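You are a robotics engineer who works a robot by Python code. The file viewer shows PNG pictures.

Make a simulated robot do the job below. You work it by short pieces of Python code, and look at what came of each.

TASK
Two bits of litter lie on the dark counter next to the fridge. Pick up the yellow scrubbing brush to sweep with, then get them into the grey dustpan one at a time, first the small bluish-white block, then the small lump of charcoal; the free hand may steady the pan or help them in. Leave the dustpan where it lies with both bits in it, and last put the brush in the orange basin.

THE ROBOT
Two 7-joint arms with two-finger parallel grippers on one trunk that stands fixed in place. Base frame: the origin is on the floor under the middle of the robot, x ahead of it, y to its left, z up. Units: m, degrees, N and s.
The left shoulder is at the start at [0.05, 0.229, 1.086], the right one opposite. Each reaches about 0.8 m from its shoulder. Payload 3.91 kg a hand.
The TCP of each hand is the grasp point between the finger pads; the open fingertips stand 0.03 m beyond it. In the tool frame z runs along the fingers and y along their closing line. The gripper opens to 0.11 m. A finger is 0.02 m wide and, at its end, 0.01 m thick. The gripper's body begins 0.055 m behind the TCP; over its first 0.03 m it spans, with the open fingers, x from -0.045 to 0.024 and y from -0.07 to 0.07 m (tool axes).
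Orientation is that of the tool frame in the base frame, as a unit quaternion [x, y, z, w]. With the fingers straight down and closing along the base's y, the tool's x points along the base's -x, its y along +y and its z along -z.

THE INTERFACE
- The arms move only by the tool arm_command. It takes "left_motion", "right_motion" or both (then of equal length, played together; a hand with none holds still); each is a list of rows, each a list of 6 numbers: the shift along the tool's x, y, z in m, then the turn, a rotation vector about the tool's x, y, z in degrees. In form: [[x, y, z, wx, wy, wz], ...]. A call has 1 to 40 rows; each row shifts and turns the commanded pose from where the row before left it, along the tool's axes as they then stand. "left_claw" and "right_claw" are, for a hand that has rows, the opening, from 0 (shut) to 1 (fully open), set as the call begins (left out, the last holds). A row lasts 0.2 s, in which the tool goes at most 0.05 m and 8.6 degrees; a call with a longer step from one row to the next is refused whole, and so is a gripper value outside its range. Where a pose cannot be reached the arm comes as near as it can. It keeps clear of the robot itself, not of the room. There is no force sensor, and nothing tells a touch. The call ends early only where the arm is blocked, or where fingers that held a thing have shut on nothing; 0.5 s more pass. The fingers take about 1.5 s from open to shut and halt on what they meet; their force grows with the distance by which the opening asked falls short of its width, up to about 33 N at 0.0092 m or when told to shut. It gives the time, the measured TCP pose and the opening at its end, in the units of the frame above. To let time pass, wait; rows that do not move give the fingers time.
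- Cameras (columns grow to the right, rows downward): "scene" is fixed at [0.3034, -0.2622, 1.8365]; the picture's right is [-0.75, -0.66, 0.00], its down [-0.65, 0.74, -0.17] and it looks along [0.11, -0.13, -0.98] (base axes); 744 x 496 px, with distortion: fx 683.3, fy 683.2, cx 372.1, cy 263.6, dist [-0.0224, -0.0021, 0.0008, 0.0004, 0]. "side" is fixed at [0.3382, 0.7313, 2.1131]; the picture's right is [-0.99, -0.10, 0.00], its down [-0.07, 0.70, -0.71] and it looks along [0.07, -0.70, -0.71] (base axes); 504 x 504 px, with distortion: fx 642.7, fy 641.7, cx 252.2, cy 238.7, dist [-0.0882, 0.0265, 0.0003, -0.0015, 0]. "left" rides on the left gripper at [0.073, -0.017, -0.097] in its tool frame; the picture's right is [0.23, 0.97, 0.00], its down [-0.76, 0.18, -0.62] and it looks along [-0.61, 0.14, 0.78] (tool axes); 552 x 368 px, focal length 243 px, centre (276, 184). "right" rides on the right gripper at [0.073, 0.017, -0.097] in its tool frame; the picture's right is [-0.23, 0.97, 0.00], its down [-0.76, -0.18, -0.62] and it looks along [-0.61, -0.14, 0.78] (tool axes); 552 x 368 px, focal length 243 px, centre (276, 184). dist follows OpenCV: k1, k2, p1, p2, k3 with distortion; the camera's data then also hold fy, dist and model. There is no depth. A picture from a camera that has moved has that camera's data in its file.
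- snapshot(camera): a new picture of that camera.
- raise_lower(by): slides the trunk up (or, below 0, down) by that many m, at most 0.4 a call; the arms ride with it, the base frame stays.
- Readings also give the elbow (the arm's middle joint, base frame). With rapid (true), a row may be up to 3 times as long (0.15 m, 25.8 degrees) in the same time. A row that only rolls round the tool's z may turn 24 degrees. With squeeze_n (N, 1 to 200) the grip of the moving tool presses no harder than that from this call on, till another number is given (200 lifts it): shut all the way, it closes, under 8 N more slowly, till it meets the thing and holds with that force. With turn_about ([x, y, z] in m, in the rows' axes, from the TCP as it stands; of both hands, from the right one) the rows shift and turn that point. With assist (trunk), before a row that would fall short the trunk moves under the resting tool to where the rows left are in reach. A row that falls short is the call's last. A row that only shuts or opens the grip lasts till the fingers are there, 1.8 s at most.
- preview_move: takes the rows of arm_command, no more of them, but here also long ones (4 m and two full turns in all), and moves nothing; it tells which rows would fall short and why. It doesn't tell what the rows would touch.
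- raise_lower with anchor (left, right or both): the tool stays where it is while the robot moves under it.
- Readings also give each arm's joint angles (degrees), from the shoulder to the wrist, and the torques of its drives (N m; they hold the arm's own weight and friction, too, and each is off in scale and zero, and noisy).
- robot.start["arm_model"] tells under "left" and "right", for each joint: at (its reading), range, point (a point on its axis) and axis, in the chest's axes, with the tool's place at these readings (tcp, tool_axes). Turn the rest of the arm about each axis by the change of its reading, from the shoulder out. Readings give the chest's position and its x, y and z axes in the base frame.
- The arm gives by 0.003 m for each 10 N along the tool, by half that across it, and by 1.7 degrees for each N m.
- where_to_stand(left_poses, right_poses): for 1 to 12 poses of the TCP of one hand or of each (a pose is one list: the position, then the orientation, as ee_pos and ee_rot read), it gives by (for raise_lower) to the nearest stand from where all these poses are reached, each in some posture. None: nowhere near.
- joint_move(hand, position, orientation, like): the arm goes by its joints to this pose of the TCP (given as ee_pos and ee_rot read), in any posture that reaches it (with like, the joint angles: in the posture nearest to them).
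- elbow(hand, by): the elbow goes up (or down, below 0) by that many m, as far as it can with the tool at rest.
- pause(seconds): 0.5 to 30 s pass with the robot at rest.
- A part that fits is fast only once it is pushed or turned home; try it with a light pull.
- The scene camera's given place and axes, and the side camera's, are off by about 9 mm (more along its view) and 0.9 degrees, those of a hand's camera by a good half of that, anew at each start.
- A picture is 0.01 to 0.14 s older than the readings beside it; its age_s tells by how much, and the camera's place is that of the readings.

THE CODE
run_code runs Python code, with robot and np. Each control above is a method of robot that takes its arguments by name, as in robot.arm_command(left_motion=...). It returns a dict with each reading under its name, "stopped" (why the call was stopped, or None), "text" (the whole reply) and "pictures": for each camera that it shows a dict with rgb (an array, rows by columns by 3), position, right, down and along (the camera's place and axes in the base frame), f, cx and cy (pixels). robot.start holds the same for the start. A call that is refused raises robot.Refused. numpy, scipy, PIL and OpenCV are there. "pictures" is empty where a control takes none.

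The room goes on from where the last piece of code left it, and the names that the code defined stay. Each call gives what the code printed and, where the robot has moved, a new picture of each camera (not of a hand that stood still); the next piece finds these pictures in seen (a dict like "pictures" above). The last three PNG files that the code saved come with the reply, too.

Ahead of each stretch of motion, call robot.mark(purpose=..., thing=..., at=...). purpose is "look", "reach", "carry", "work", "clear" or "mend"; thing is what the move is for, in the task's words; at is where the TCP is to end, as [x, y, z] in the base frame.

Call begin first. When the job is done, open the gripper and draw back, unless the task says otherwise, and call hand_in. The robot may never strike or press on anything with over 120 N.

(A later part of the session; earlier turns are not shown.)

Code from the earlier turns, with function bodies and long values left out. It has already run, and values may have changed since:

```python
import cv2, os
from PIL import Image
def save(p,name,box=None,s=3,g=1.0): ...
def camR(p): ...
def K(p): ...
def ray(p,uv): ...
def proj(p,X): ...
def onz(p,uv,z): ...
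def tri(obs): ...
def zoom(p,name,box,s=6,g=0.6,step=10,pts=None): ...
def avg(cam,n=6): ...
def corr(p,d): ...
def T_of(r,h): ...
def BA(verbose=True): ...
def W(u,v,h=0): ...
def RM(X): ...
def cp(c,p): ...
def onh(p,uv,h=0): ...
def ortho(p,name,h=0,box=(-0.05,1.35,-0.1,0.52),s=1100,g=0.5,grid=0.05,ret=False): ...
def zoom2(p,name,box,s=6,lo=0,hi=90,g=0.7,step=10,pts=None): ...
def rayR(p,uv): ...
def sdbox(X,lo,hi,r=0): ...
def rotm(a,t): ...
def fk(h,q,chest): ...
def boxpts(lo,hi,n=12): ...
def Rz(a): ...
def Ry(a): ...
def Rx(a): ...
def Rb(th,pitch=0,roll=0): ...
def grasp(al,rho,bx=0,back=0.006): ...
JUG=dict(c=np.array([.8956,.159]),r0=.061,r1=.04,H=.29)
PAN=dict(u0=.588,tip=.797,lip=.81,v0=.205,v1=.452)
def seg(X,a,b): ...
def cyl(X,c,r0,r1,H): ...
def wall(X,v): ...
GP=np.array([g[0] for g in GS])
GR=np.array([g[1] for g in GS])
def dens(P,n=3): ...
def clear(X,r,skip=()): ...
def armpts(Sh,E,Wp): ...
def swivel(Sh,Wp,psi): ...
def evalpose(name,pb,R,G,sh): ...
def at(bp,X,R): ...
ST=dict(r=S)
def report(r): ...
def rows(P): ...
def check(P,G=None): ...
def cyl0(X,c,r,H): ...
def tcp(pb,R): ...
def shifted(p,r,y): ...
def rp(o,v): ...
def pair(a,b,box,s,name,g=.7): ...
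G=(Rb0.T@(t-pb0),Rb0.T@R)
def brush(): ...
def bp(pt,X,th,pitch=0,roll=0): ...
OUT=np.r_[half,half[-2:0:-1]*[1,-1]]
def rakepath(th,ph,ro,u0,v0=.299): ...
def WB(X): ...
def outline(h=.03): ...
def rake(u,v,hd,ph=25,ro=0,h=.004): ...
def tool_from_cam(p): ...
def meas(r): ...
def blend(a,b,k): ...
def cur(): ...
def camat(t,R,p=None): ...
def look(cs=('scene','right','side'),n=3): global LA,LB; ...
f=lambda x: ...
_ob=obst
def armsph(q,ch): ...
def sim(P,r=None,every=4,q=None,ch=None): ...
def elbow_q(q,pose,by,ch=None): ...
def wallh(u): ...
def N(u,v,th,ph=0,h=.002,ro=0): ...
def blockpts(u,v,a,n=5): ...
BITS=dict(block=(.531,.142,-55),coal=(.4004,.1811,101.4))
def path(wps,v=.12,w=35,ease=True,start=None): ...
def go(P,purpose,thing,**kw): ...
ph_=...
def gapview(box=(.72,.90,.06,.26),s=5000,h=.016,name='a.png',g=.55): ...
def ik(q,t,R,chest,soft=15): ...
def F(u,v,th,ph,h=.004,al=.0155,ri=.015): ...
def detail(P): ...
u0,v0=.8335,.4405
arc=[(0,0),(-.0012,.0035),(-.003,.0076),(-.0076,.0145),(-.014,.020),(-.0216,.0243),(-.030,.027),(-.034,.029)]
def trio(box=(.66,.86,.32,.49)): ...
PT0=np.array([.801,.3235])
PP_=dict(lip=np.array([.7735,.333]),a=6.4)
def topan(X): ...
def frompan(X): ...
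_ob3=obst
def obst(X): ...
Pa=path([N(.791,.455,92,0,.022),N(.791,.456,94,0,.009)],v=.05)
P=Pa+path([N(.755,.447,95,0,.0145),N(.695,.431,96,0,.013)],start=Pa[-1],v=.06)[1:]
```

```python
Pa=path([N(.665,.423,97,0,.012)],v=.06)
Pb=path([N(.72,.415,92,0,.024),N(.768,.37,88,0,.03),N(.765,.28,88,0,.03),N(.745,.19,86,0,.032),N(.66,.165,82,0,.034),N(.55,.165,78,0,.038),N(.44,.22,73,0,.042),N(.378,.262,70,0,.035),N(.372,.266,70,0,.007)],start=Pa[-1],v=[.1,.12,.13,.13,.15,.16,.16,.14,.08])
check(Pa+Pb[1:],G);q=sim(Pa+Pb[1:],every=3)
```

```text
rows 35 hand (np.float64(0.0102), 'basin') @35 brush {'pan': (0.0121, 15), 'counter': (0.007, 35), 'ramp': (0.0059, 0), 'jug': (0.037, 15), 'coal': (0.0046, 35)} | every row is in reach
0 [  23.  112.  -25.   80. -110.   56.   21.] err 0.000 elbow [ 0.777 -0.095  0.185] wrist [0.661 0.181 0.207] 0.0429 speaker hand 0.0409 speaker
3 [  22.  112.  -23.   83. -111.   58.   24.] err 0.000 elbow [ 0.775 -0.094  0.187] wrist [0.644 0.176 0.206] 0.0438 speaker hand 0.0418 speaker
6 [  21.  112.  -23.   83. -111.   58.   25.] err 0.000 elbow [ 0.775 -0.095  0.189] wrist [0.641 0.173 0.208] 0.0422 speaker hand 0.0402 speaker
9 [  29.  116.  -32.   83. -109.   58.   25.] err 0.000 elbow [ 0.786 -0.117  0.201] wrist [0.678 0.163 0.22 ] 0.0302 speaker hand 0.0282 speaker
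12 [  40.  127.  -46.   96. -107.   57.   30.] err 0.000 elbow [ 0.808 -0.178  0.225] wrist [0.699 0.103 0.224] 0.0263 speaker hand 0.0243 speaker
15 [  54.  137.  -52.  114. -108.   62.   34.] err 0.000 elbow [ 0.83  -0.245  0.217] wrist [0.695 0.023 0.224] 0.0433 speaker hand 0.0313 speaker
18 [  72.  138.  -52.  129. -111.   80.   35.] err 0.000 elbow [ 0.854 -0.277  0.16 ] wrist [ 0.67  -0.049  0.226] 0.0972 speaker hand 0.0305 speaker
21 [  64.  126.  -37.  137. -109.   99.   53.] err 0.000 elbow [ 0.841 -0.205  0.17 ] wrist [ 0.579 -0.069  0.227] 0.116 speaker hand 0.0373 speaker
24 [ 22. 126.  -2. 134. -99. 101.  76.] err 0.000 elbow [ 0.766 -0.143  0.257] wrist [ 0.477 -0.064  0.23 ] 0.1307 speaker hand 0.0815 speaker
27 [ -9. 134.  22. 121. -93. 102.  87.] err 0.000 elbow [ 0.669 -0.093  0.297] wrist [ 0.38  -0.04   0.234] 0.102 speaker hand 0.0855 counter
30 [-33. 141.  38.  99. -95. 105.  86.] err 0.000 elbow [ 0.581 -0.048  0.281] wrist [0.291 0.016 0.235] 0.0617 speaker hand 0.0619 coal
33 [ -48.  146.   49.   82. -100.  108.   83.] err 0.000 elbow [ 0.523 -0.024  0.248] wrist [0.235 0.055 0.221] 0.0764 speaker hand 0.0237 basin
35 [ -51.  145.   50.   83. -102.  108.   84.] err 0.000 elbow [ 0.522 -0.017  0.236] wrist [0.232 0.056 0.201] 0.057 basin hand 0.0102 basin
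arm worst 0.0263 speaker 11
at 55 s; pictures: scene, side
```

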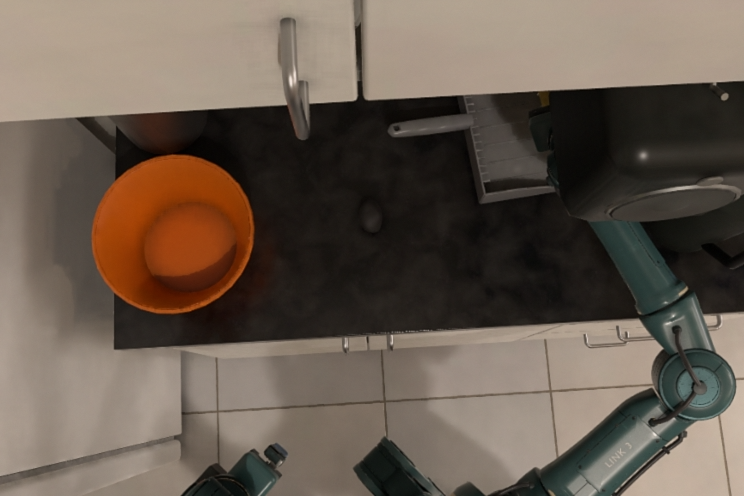

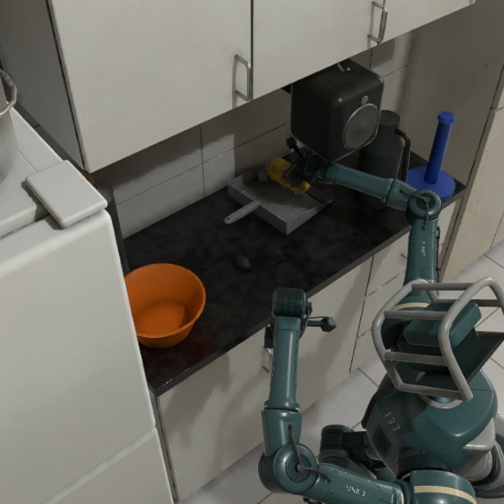

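```python
wp=[N(.72,.415,92,0,.024),N(.768,.37,88,0,.03),N(.765,.28,88,0,.03),N(.745,.19,86,0,.032),N(.66,.165,85,0,.034),N(.55,.165,85,0,.038),N(.43,.215,84,0,.042),N(.361,.248,84,0,.035),N(.354,.252,84,0,.007)];vv=[.1,.12,.13,.13,.15,.16,.16,.14,.08]
Pb=path(wp,start=Pa[-1],v=vv);check(Pa+Pb[1:],G);q=sim(Pa+Pb[1:],every=0)
if min(clear(t+GP@R.T,GR)[0] for t,R in Pb)>.018:
    r=go(Pa,'work','small bluish-white block')
    if not r['stopped']:
        r=go(path(wp,v=vv),'reach','small lump of charcoal')
    look()
    ortho(LB['scene'],'a.png',h=.014,box=(.26,.72,.04,.38),s=2600,grid=.02)
    zoom(LB['side'],'c.png',(215,140,365,240),s=7.5,g=.55)
```

```text
rows 35 hand (np.float64(0.0243), 'speaker') @11 brush {'pan': (0.0123, 16), 'counter': (0.007, 35), 'ramp': (0.0059, 0), 'jug': (0.0371, 15), 'coal': (0.0048, 35)} | every row is in reach
35 [ -45.  138.   50.   98. -107.  103.   81.] err 0.000 elbow [ 0.565 -0.018  0.24 ] wrist [0.269 0.015 0.201] 0.0595 speaker hand 0.0331 basin
arm worst 0.0263 speaker 11
t=56.4 stop None tcp [0.6732 0.318  0.0892] w 0.026 q [20.1, 111.7, -21.4, 83.6, -111.4, 58.6, 24.8] elbow [ 0.7708 -0.0907  0.1879] chest h 0.080 tau [4.03, 19.16, 8.84, -3.12, -0.88, -0.75, 0.02]
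miss [-0.0003  0.0006  0.0007] [-0.02  0.1   0.03] nose [0.6648 0.4233 0.0123] th 97.0 arm 0.0431 speaker
t=62.8 stop None tcp [0.3382 0.1481 0.084 ] w 0.026 q [-40.9, 141.3, 43.2, 97.9, -102.2, 98.2, 82.1] elbow [ 0.5601 -0.0299  0.2606] chest h 0.081 tau [9.53, 6.18, 5.79, -4.8, -1.1, 0.46, -0.04]
miss [-0.0004  0.001   0.0005] [ 0.01  0.19 -0.12] nose [0.3539 0.2525 0.0071] th 83.9 arm 0.059 speaker
at 63 s; pictures: scene, right, side, a.png, c.png
```

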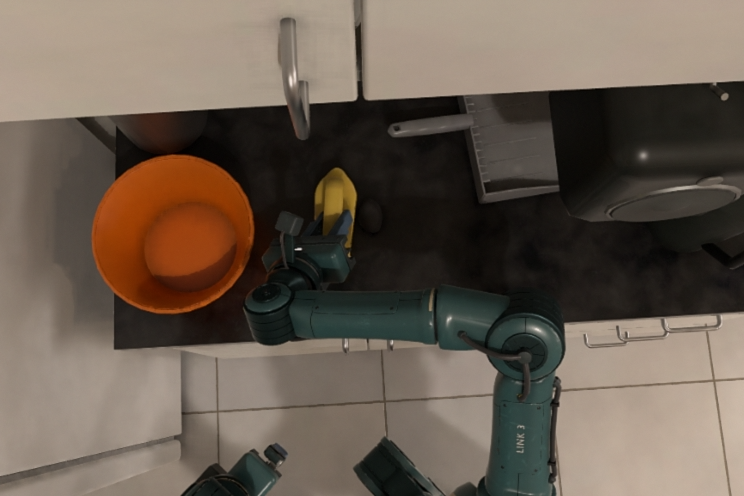

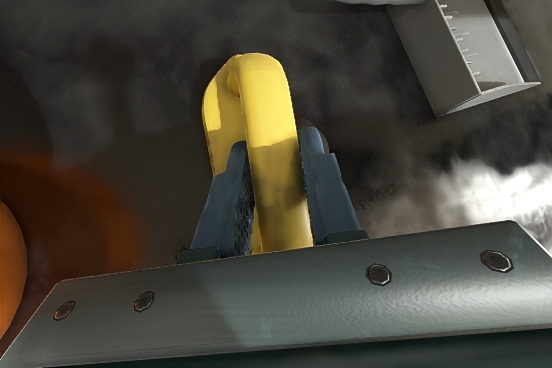

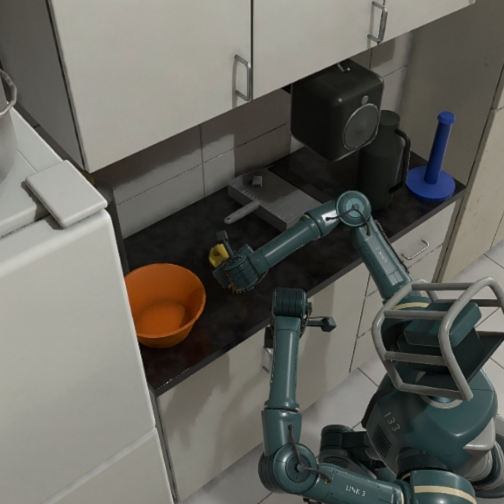

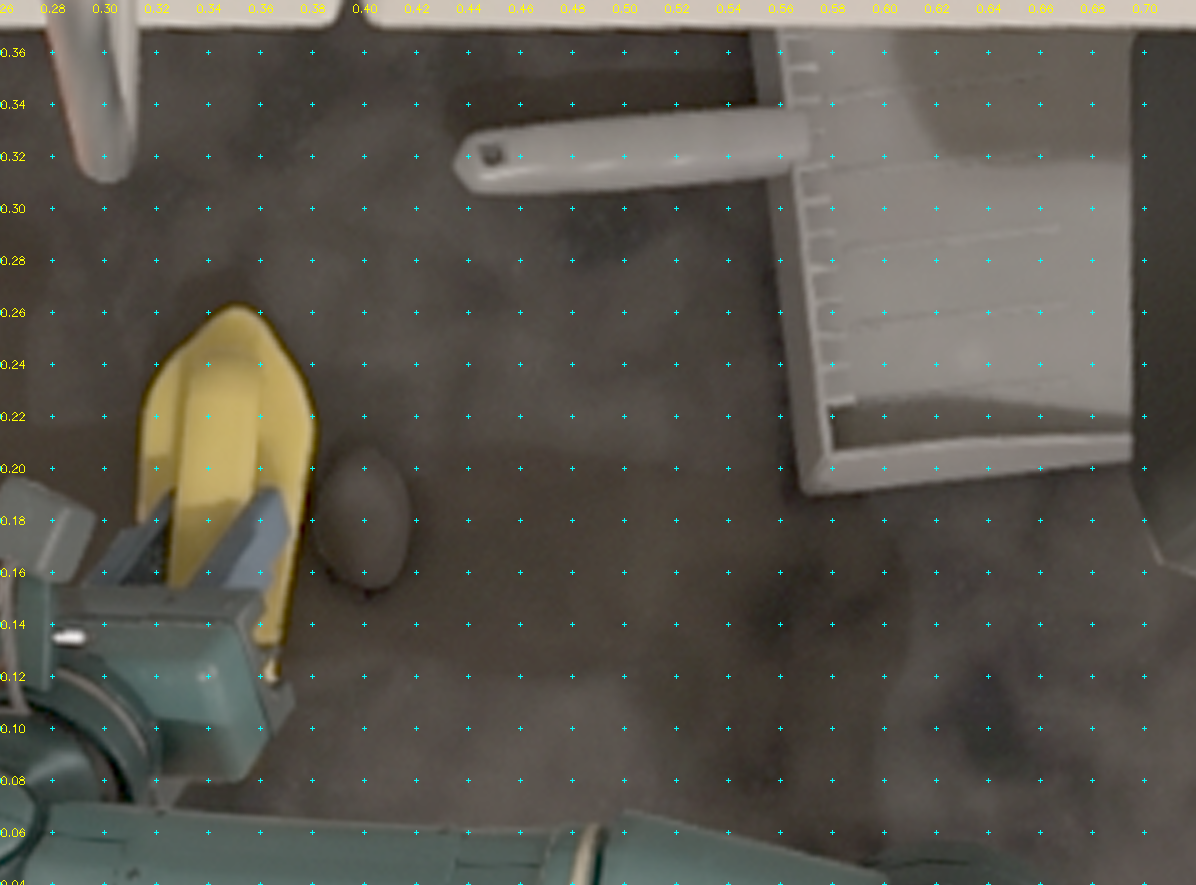

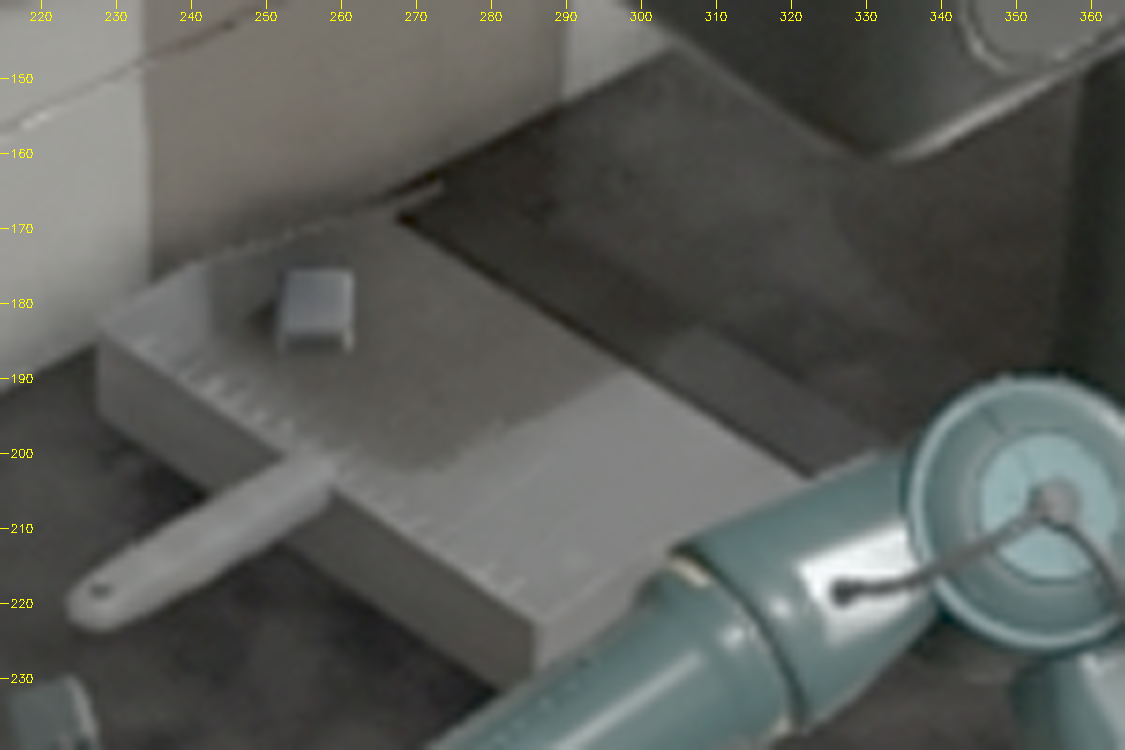

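```python
del BITS['coal'];BITS['block']=(.642,.405,50)
P=path([N(.375,.248,81,0,.007),N(.45,.213,73,0,.007),N(.53,.181,75,0,.007)],v=[.05,.08,.075]);check(P,G);sim(P,every=0)
r=go(P,'work','small lump of charcoal')
look()
ortho(LB['scene'],'a.png',h=.014,box=(.40,.72,0,.24),s=3200,grid=.02)
```

```text
rows 14 hand (np.float64(0.033), 'basin') @0 brush {'counter': (0.007, 8), 'pan': (0.0359, 14)} | every row is in reach
14 [ -5. 130.  14. 127. -97. 100.  90.] err 0.000 elbow [ 0.694 -0.093  0.282] wrist [ 0.409 -0.04   0.201] 0.1052 speaker hand 0.0522 counter
arm worst 0.0558 speaker 4
t=66.0 stop None tcp [0.4983 0.0805 0.0834] w 0.026 q [-4.8, 131.0, 13.1, 126.9, -96.7, 99.3, 90.7] elbow [ 0.6911 -0.0942  0.2858] chest h 0.081 tau [4.99, 11.24, 5.41, -4.29, -1.21, 0.61, 0.02]
miss [ 0.0001  0.0005 -0.0005] [-0.18  0.2  -0.29] nose [0.5299 0.1812 0.0065] th 74.9 arm 0.1061 speaker
at 66 s; pictures: scene, right, side, a.png
```

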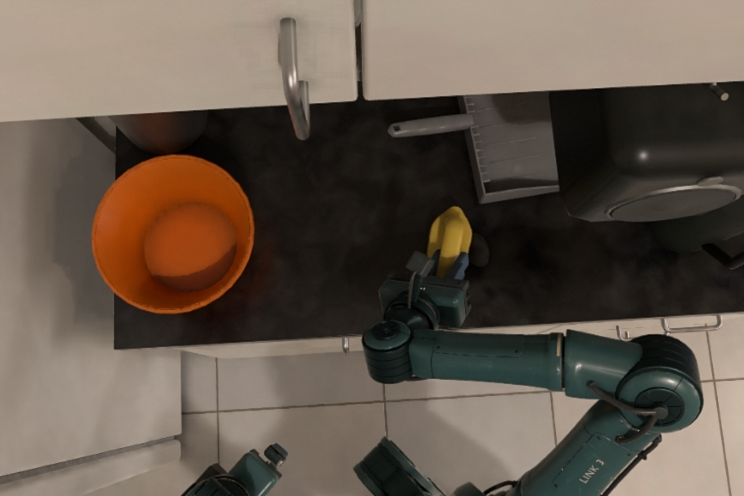

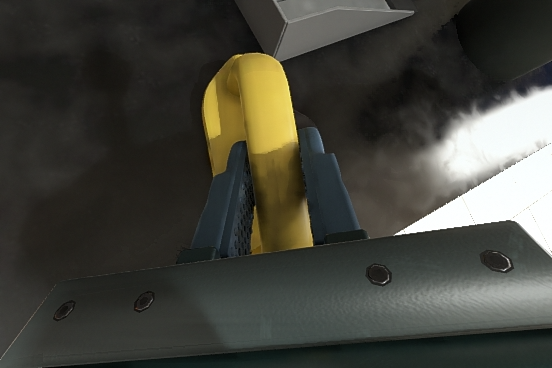

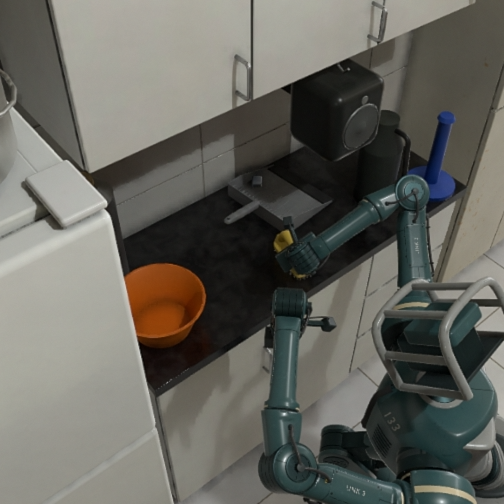

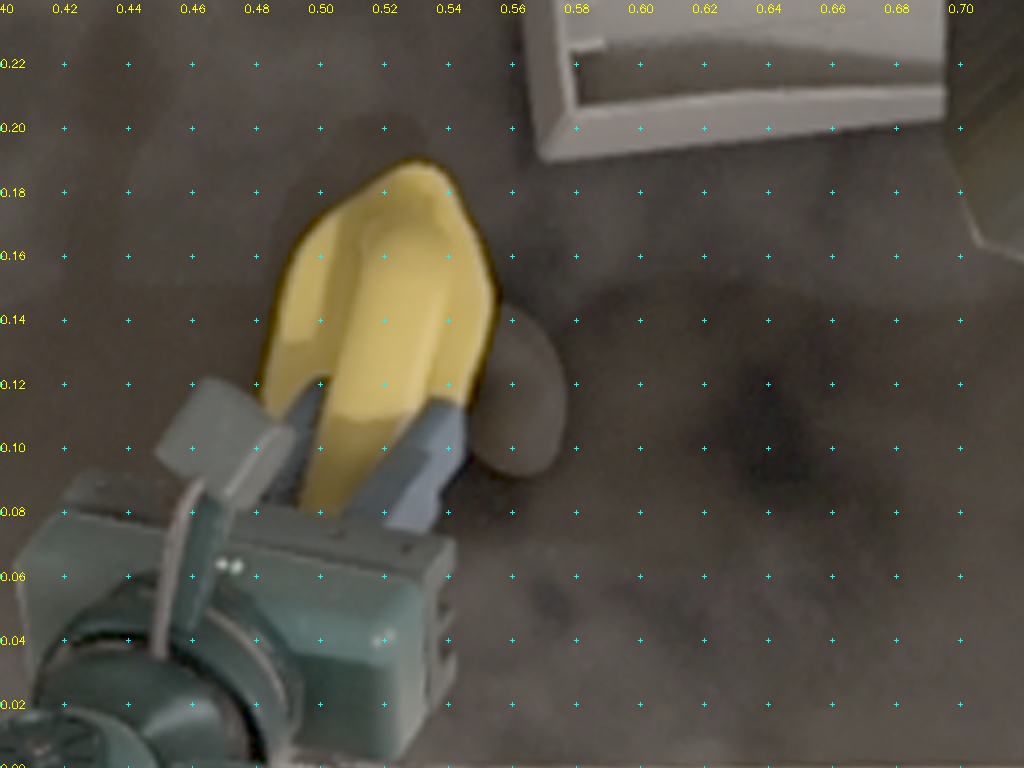

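```python
P=path([N(.575,.179,81,0,.007),N(.66,.187,87,0,.007),N(.755,.198,83,0,.007)],v=.08);check(P,G);sim(P,every=0)
r=go(P,'work','small lump of charcoal')
look(n=6)
ortho(LB['scene'],'a.png',h=.014,box=(.68,.90,0.04,.18),s=4500,grid=.01,g=.42)
gapview(box=(.70,.90,.06,.26),h=.014,name='b.png',g=.45)
```

```text
rows 18 hand (np.float64(0.0521), 'counter') @0 brush {'pan': (0.0097, 5), 'counter': (0.0067, 0)} | every row is in reach
18 [  76.  135.  -58.  130. -117.   83.   39.] err 0.000 elbow [ 0.857 -0.262  0.141] wrist [ 0.666 -0.038  0.201] 0.1024 speaker hand 0.0522 counter
arm worst 0.1024 speaker 18
t=69.9 stop None tcp [0.7374 0.0943 0.0841] w 0.026 q [70.4, 137.3, -56.5, 129.6, -115.9, 79.1, 41.2] elbow [ 0.8543 -0.269   0.1638] chest h 0.080 tau [-1.05, 6.03, 7.21, -2.63, -1.41, -0.49, 0.07]
miss [-0.0004  0.0009  0.0005] [0.21 0.11 0.25] nose [0.7551 0.1984 0.0072] th 83.0 arm 0.1017 speaker
at 70 s; pictures: scene, right, side, a.png, b.png
```

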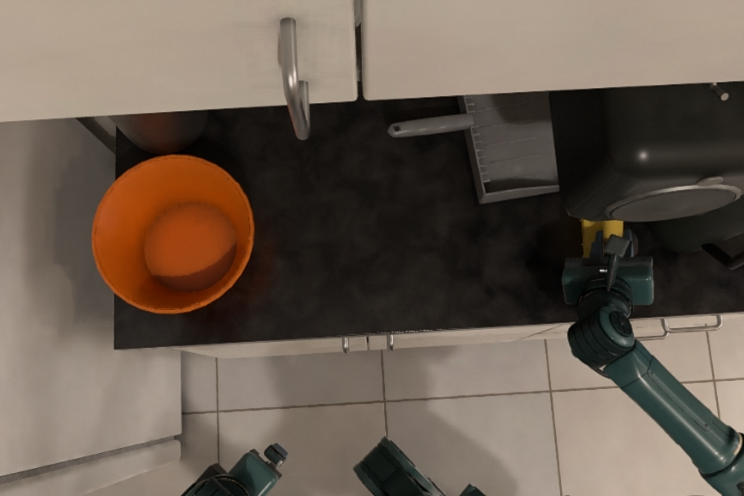

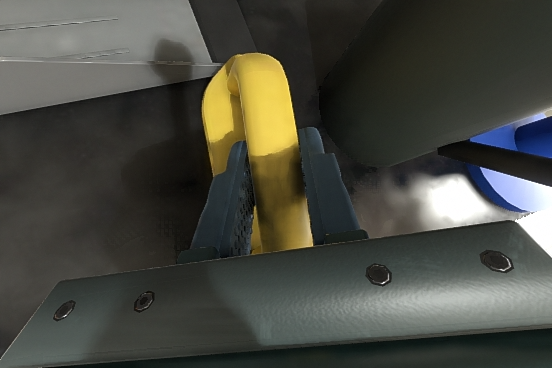

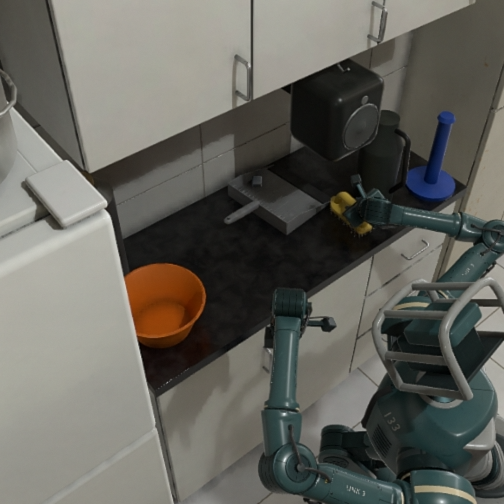

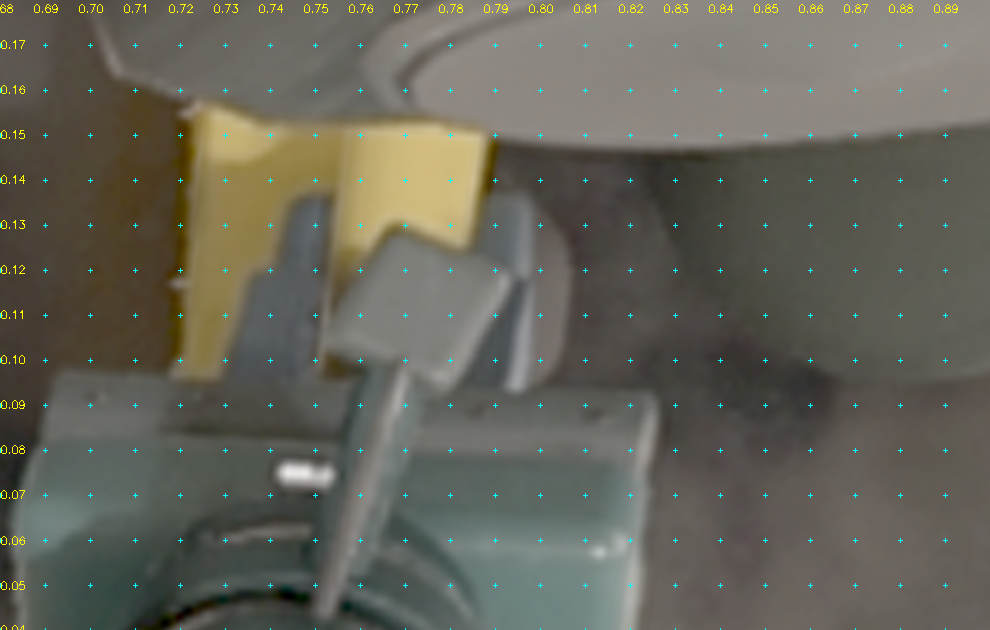

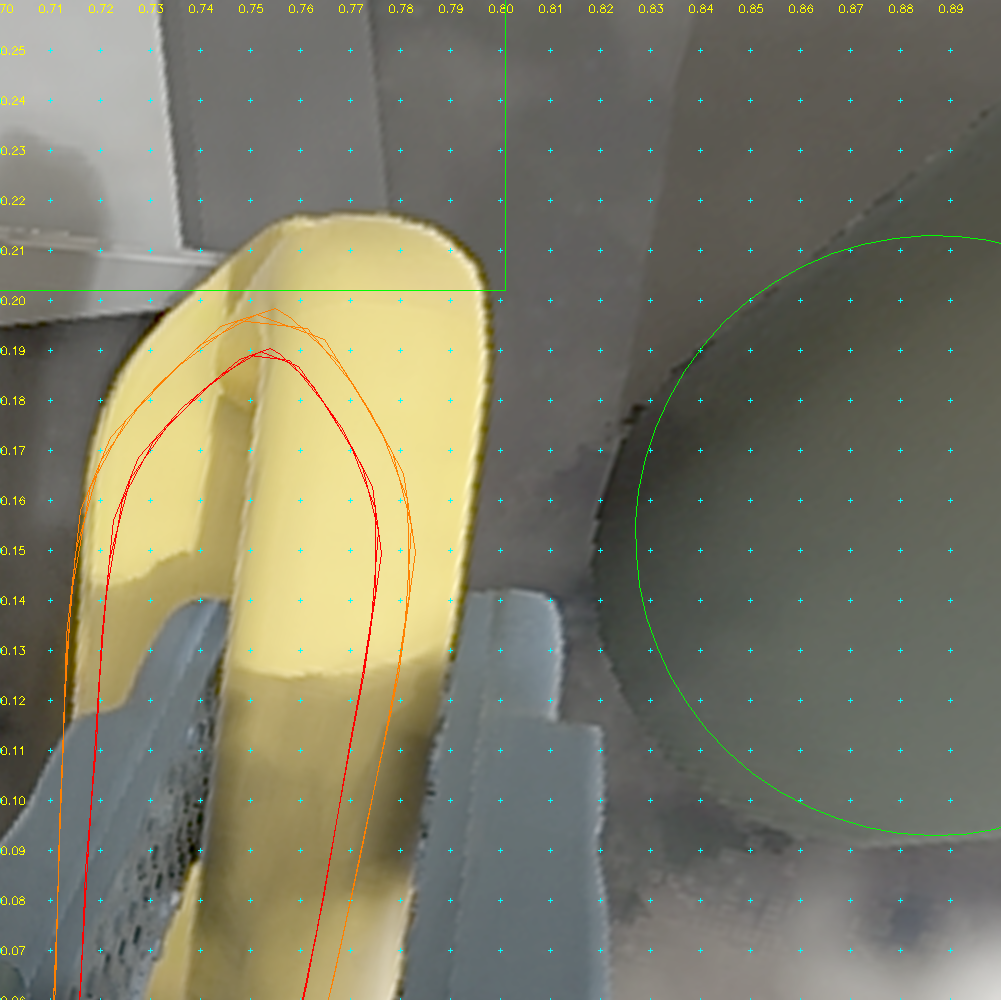

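```python
BITS['coal']=(.7895,.113,85)
P=path([N(.750,.15,68,1,.012),N(.760,.10,51,2,.02),N(.783,.076,40,2,.014),N(.803,.072,35,2,.006)],v=.1);detail(P);check(P,G);sim(P,every=3)
```

```text
0 [0.755 0.198 0.007] jug 0.0443 pan 0.0177 coal 0.0008 | hand jug 0.0633 pan 0.0918 speaker 0.0542
1 [0.753 0.192 0.008] jug 0.0478 pan 0.0218 coal 0.0030 | hand jug 0.0695 pan 0.0957 speaker 0.0536
2 [0.751 0.179 0.009] pan 0.0320 coal 0.0065 | hand jug 0.0826 pan 0.1043 speaker 0.0526
3 [0.749 0.162 0.011] pan 0.0474 coal 0.0112 | hand jug 0.0989 pan 0.1158 speaker 0.0519
4 [0.751 0.144 0.013] coal 0.0129 | hand jug 0.1134 pan 0.1276 speaker 0.0514
5 [0.753 0.125 0.017] coal 0.0165 | hand jug 0.1282 pan 0.1403 speaker 0.0502
6 [0.757 0.106 0.02 ] coal 0.0178 | hand jug 0.1406 pan 0.1516 speaker 0.0499
7 [0.767 0.091 0.019] coal 0.0161 | hand jug 0.1468 pan 0.1597 speaker 0.0519
8 [0.781 0.077 0.015] coal 0.0160 | hand jug 0.1472 pan 0.1652 speaker 0.0556
9 [0.795 0.073 0.009] coal 0.0120 | hand jug 0.1396 pan 0.1608 speaker 0.0579
10 [0.803 0.072 0.006] coal 0.0100 | hand jug 0.1328 pan 0.1571 speaker 0.0595
rows 10 hand (np.float64(0.043), 'coal') @0 brush {'pan': (0.0177, 0), 'counter': (0.0063, 10), 'coal': (0.0008, 0)} | every row is in reach
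0 [  73.  136.  -57.  130. -117.   81.   40.] err 0.000 elbow [ 0.855 -0.266  0.152] wrist [ 0.666 -0.037  0.201] 0.102 speaker hand 0.043 coal
3 [  70.  131.  -50.  134. -115.   99.   54.] err 0.000 elbow [ 0.85  -0.234  0.158] wrist [ 0.617 -0.05   0.207] 0.1077 speaker hand 0.0519 speaker
6 [ 43. 138. -32. 134. -98. 102.  79.] err 0.000 elbow [ 0.804 -0.232  0.256] wrist [ 0.567 -0.05   0.221] 0.1036 speaker hand 0.0499 speaker
9 [ 35. 139. -34. 130. -92. 106.  92.] err 0.000 elbow [ 0.786 -0.219  0.276] wrist [ 0.568 -0.022  0.212] 0.087 speaker hand 0.0578 counter
10 [ 35. 139. -35. 129. -93. 106.  93.] err 0.000 elbow [ 0.786 -0.218  0.276] wrist [ 0.574 -0.015  0.208] 0.0835 speaker hand 0.0543 counter
arm worst 0.0835 speaker 10
at 70 s; pictures: scene, side
```

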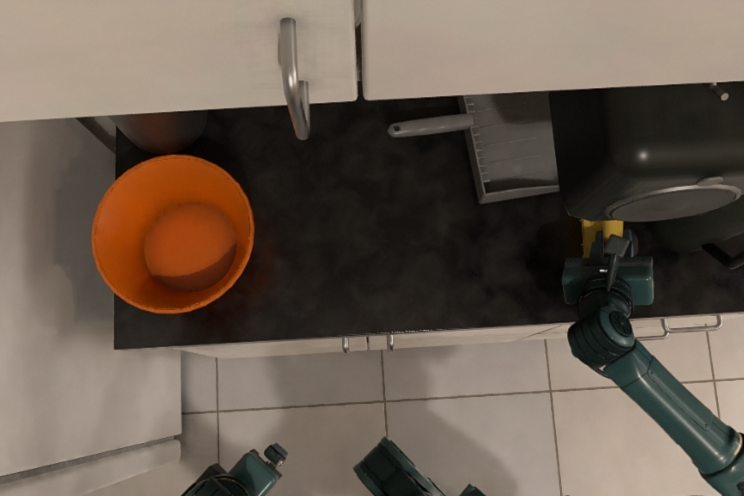

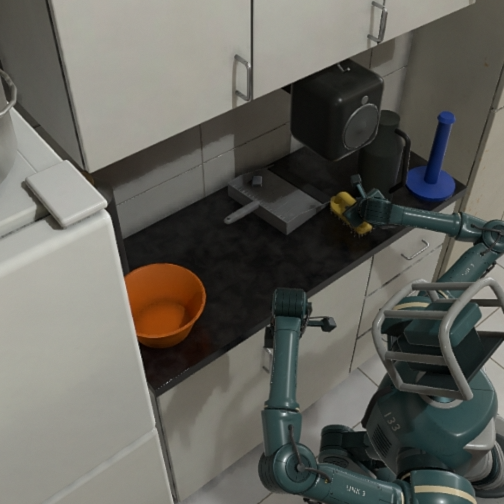

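```python
r=go(P,'reach','small lump of charcoal')
def coalview(box=(.72,.88,.05,.23),s=5500,hi=None,name='b.png',ell=None,h=.014):
    p=dict(LB['right']);im=ortho(p,None,h=h,box=box,s=s,grid=1,g=1,ret=True);hi=hi or 2.2*np.percentile(im.mean(2),55)
    p['rgb']=(np.clip(p['rgb']/hi,0,1)*255).astype(np.uint8);im=ortho(p,None,h=h,box=box,s=s,grid=.01,g=.75,ret=True)
    px=lambda X:np.c_[(X[:,0]-box[0])*s,(box[3]-X[:,1])*s].round().astype(np.int32)
    pb,Rr=brush();cv2.polylines(im,[px(pb+np.c_[np.r_[ph_,ph_[-2:0:-1]*[1,-1]],np.zeros(22)+.007]@Rr.T)],True,(255,0,0),1);cv2.polylines(im,[px(pb+np.c_[OUT,0*OUT[:,0]+.03]@Rr.T)],True,(255,128,0),1)
    a=np.linspace(0,6.3,60);cv2.polylines(im,[px(JUG['c']+JUG['r0']*np.c_[np.cos(a),np.sin(a)])],True,(0,255,0),1)
    cv2.polylines(im,[px(frompan([[.585,.202,0],[.801,.202,0],[.801,.445,0],[.585,.445,0]]))],True,(0,255,0),1)
    if ell: cv2.polylines(im,[px(np.c_[.0276*np.cos(a),.0169*np.sin(a),0*a]@Rz(ell[2]).T+[ell[0],ell[1],0])],True,(255,0,255),1)
    Image.fromarray(im).save(name)
look(n=5);coalview(ell=BITS['coal'])
ortho(LB['scene'],'a.png',h=.014,box=(.70,.88,0.04,.18),s=4500,grid=.01,g=.42)
```

```text
t=72.3 stop None tcp [0.7159 0.0171 0.0861] w 0.026 q [36.4, 137.5, -34.9, 129.4, -93.5, 107.9, 93.5] elbow [ 0.7921 -0.2119  0.2701] chest h 0.081 tau [0.59, 11.49, 5.42, -3.82, -1.12, 0.72, 0.03]
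miss [-0.0004  0.0005 -0.0005] [ 0.03 -0.13 -0.14] nose [0.8028 0.0724 0.0059] th 35.0 arm 0.0832 speaker
at 72 s; pictures: scene, right, side, b.png, a.png
```

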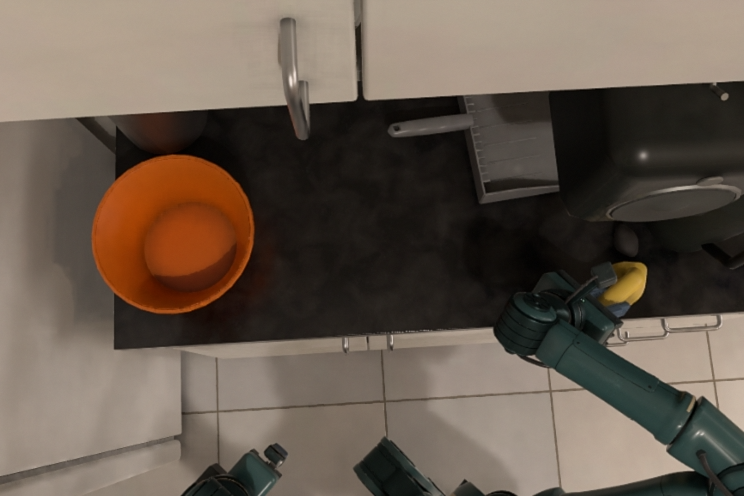

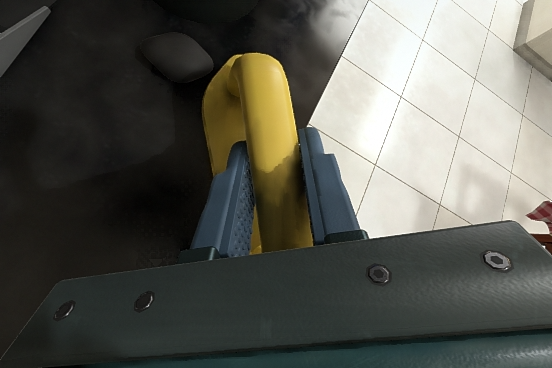

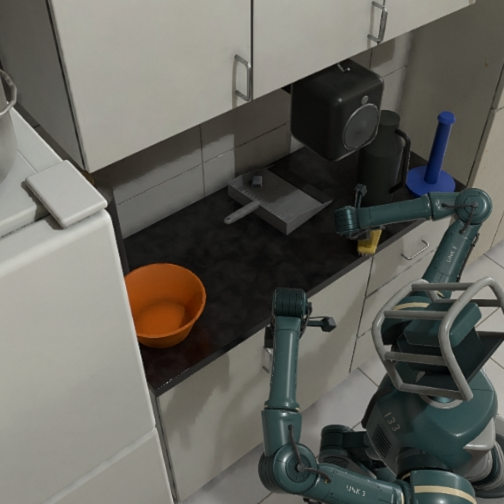

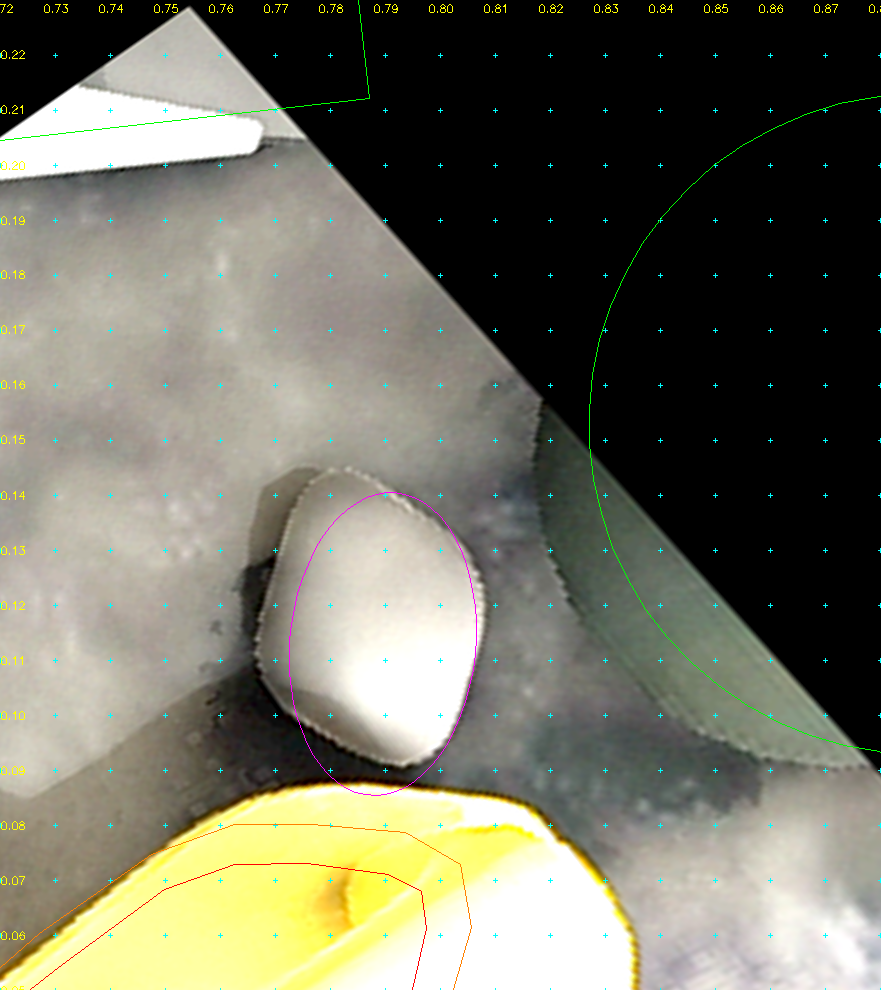

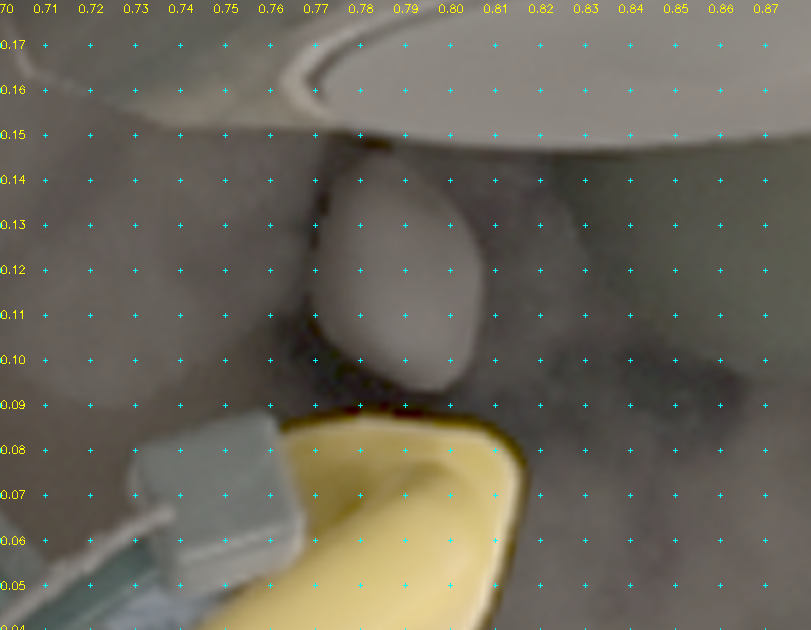

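```python
del BITS['coal']
P=path([N(.804,.09,29,2,.0065),N(.8135,.135,28,2,.0065)],v=.04);check(P,G);sim(P,every=0)
r=go(P,'work','small lump of charcoal')
look(n=4);coalview(box=(.72,.88,.08,.26),hi=90)
```

```text
rows 12 hand (np.float64(0.0428), 'speaker') @12 brush {'counter': (0.0062, 0), 'jug': (0.0148, 12)} | every row is in reach
12 [ 18. 135. -30. 111. -92. 102.  93.] err 0.000 elbow [ 0.749 -0.157  0.287] wrist [0.575 0.076 0.209] 0.0372 speaker hand 0.0428 speaker
arm worst 0.0372 speaker 12
t=74.9 stop None tcp [0.7206 0.091  0.0872] w 0.026 q [20.0, 132.0, -29.5, 110.1, -93.7, 105.4, 92.4] elbow [ 0.759  -0.1513  0.2746] chest h 0.083 tau [2.54, 15.16, 5.91, -4.05, -1.17, 0.68, 0.01]
miss [0.     0.0004 0.0006] [-0.1   0.04 -0.05] nose [0.8134 0.1353 0.0068] th 28.0 arm 0.0365 speaker
at 75 s; pictures: scene, right, side, b.png
```

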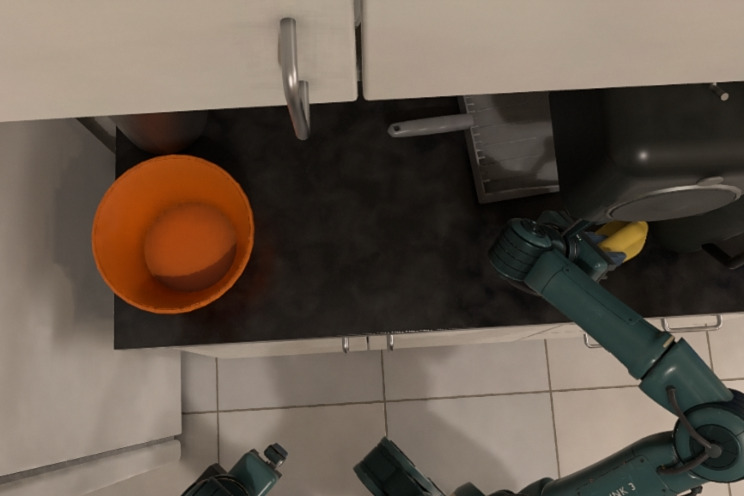

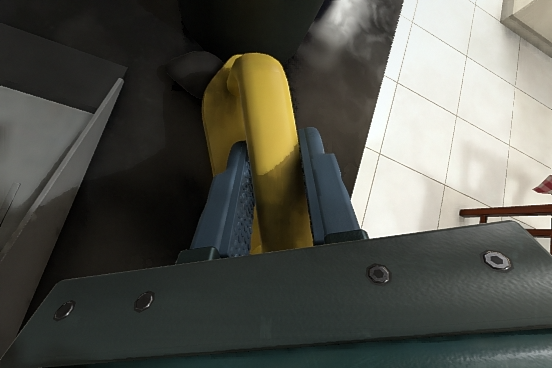

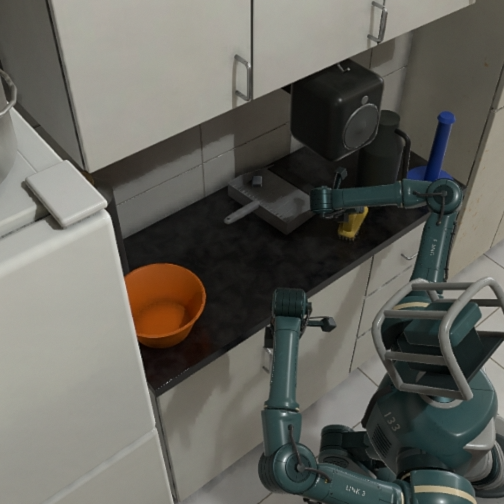

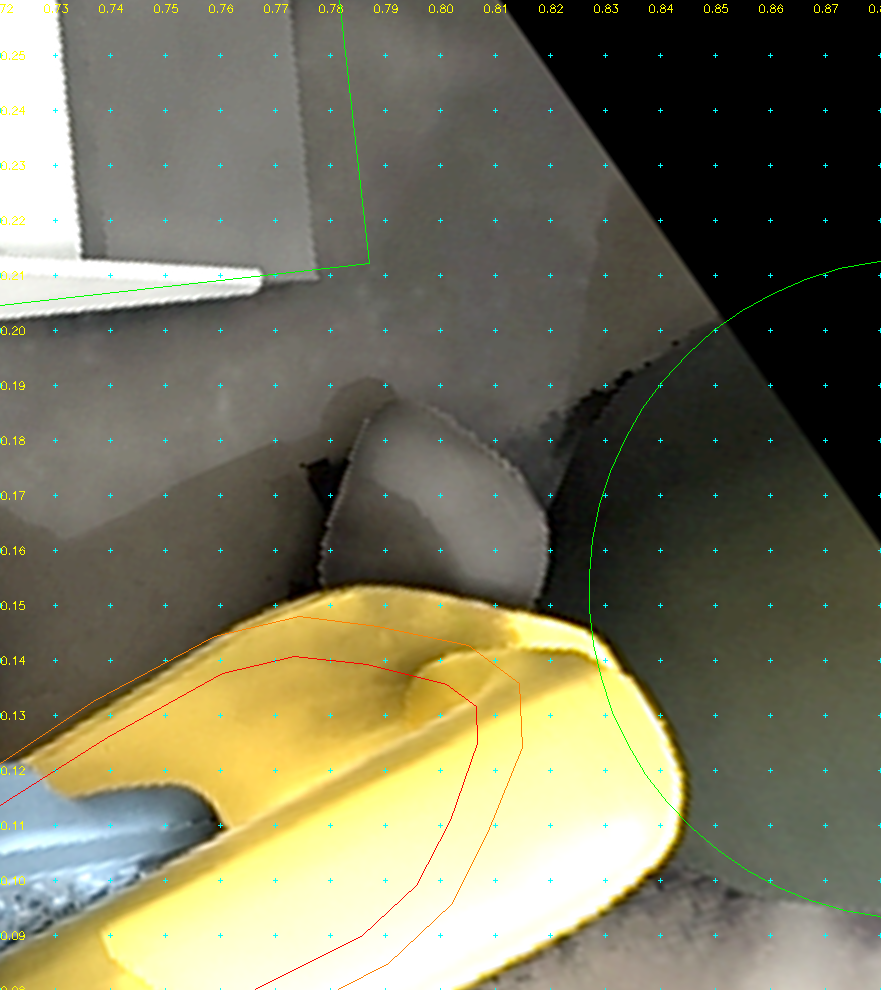

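```python
P=path([N(.8215,.171,28,2.5,.0065),N(.8275,.20,30,5,.007),N(.831,.235,40,7,.007)],v=.045,w=20);detail(P);check(P,G);sim(P,every=0)
r=go(P,'work','small lump of charcoal')
look(n=4);coalview(box=(.73,.89,.16,.34),hi=90)
```

```text
0 [0.813 0.135 0.007] jug 0.0148 | hand jug 0.0906 pan 0.0917 speaker 0.0425
1 [0.814 0.138 0.007] jug 0.0137 | hand jug 0.0888 pan 0.0894 speaker 0.0424
2 [0.815 0.144 0.007] jug 0.0115 | hand jug 0.0850 pan 0.0847 speaker 0.0420
3 [0.817 0.152 0.007] jug 0.0092 | hand jug 0.0800 pan 0.0791 speaker 0.0412
4 [0.819 0.161 0.007] jug 0.0069 pan 0.0442 | hand jug 0.0751 pan 0.0740 speaker 0.0401
5 [0.821 0.169 0.007] jug 0.0048 pan 0.0378 | hand jug 0.0704 pan 0.0691 speaker 0.0390
6 [0.823 0.176 0.007] jug 0.0037 pan 0.0305 | hand jug 0.0659 pan 0.0637 speaker 0.0372
7 [0.824 0.185 0.007] jug 0.0040 pan 0.0235 | hand jug 0.0614 pan 0.0595 speaker 0.0336
8 [0.826 0.193 0.007] jug 0.0051 pan 0.0169 | hand jug 0.0570 pan 0.0563 speaker 0.0295
9 [0.828 0.201 0.007] jug 0.0056 pan 0.0113 | hand jug 0.0525 pan 0.0540 speaker 0.0264
10 [0.829 0.211 0.007] jug 0.0067 pan 0.0077 | hand jug 0.0477 pan 0.0524 speaker 0.0239
11 [0.83  0.222 0.007] jug 0.0077 pan 0.0066 | hand jug 0.0427 pan 0.0517 speaker 0.0214
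12 [0.831 0.231 0.007] jug 0.0099 pan 0.0063 | hand jug 0.0390 pan 0.0517 speaker 0.0197
13 [0.831 0.235 0.007] jug 0.0113 pan 0.0065 | hand jug 0.0373 pan 0.0519 speaker 0.0189
rows 13 hand (np.float64(0.0189), 'speaker') @13 brush {'jug': (0.0037, 6), 'counter': (0.0068, 5), 'pan': (0.0063, 12), 'ramp': (0.0089, 10)} | every row is in reach
13 [ 15. 129. -30.  92. -97.  92.  69.] err 0.000 elbow [ 0.75  -0.131  0.268] wrist [0.624 0.14  0.229] 0.0122 speaker hand 0.0189 speaker
arm worst 0.0122 speaker 13
t=78.0 stop None tcp [0.7546 0.1771 0.0965] w 0.026 q [15.0, 128.9, -29.5, 92.2, -97.1, 91.8, 69.6] elbow [ 0.7492 -0.1298  0.2661] chest h 0.083 tau [2.6, 18.18, 6.34, -4.98, -1.23, 0.26, 0.07]
miss [-0.0006 -0.0001  0.0008] [ 0.11 -0.48 -0.19] nose [0.831  0.2353 0.008 ] th 40.0 arm 0.012 speaker
at 78 s; pictures: scene, right, side, b.png
```

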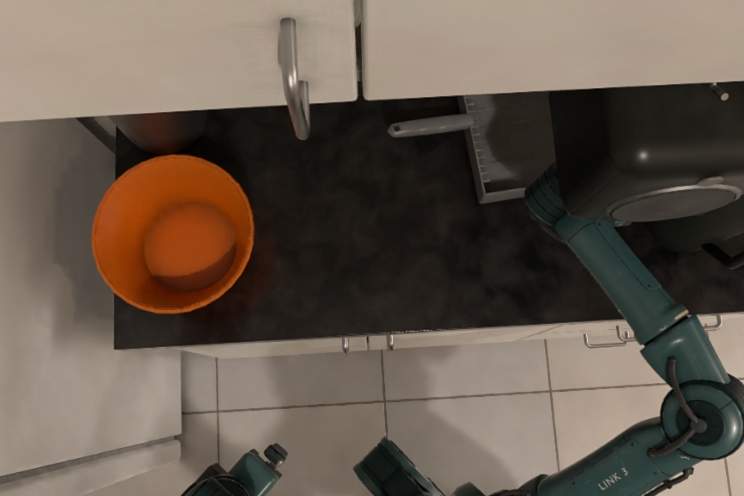

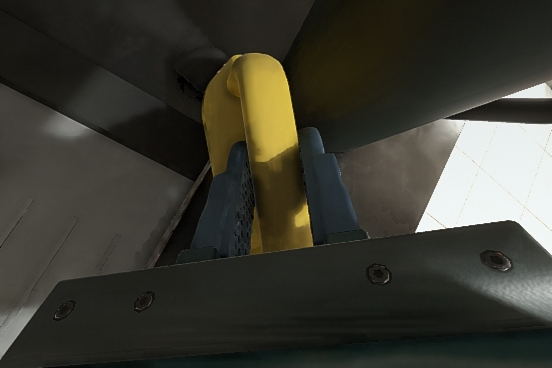

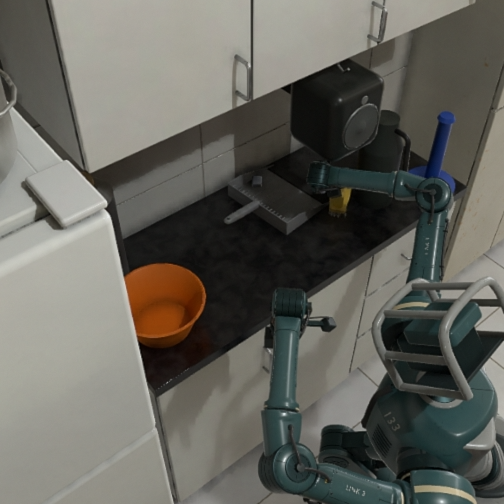

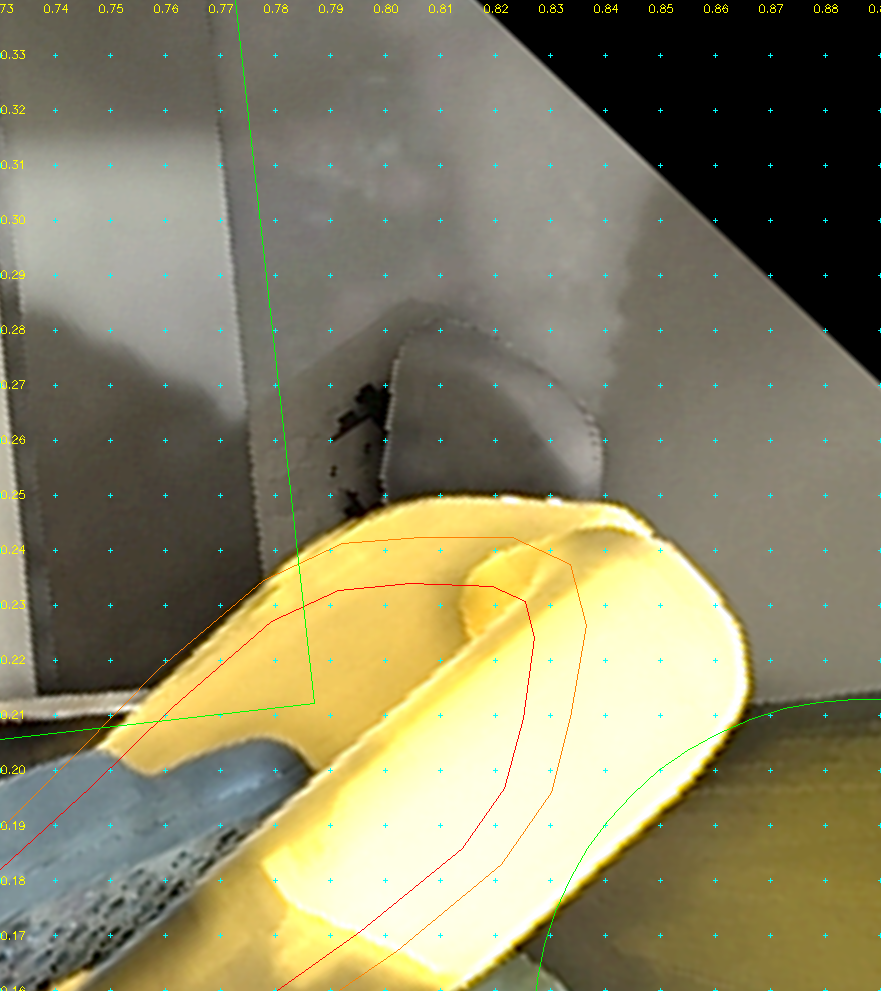

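```python
P=path([N(.839,.262,51,6.5,.007),N(.840,.29,60,6,.007),N(.835,.32,66,5.5,.007)],v=.045,w=20);detail(P);check(P,G);sim(P,every=0)
if min(clear(t+GP@R.T,GR)[0] for t,R in P)>.011:
    r=go(P,'work','small lump of charcoal')
    look(n=4);coalview(box=(.73,.89,.23,.41),hi=90)
```

```text
0 [0.831 0.235 0.007] jug 0.0114 pan 0.0068 | hand jug 0.0375 pan 0.0521 speaker 0.0190
1 [0.832 0.238 0.007] jug 0.0110 pan 0.0071 | hand jug 0.0348 pan 0.0524 speaker 0.0192
2 [0.835 0.245 0.007] jug 0.0101 pan 0.0077 | hand jug 0.0297 pan 0.0530 speaker 0.0197
3 [0.838 0.255 0.007] jug 0.0110 pan 0.0084 | hand jug 0.0244 pan 0.0538 speaker 0.0203
4 [0.839 0.265 0.007] jug 0.0130 pan 0.0092 | hand jug 0.0210 pan 0.0546 speaker 0.0210
5 [0.84  0.276 0.007] jug 0.0146 pan 0.0100 | hand jug 0.0195 pan 0.0545 speaker 0.0218
6 [0.84  0.287 0.007] jug 0.0174 pan 0.0107 | hand jug 0.0208 pan 0.0554 speaker 0.0226
7 [0.839 0.298 0.007] jug 0.0205 pan 0.0108 | hand jug 0.0251 pan 0.0570 speaker 0.0233
8 [0.837 0.308 0.007] jug 0.0236 pan 0.0109 | hand jug 0.0300 pan 0.0597 speaker 0.0240
9 [0.836 0.316 0.007] jug 0.0262 pan 0.0110 | hand jug 0.0293 pan 0.0623 speaker 0.0245
10 [0.835 0.32  0.007] jug 0.0276 pan 0.0105 | hand jug 0.0295 pan 0.0638 speaker 0.0247
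rows 10 hand (np.float64(0.019), 'speaker') @0 brush {'jug': (0.0101, 2), 'pan': (0.0068, 0), 'counter': (0.0078, 10), 'ramp': (0.0107, 0)} | every row is in reach
10 [  27.  126.  -40.   89. -104.   71.   44.] err 0.000 elbow [ 0.782 -0.147  0.243] wrist [0.689 0.139 0.223] 0.0235 speaker hand 0.0247 speaker
arm worst 0.0125 speaker 0
t=80.3 stop None tcp [0.7911 0.2326 0.0939] w 0.026 q [26.7, 126.1, -39.7, 88.2, -104.0, 70.7, 44.1] elbow [ 0.7774 -0.1486  0.2427] chest h 0.083 tau [2.27, 18.27, 7.26, -4.12, -1.28, -0.39, 0.06]
miss [-0.      0.0001  0.0007] [ 0.16  0.09 -0.05] nose [0.8352 0.3199 0.0074] th 65.9 arm 0.0221 speaker
at 80 s; pictures: scene, right, side, b.png
```

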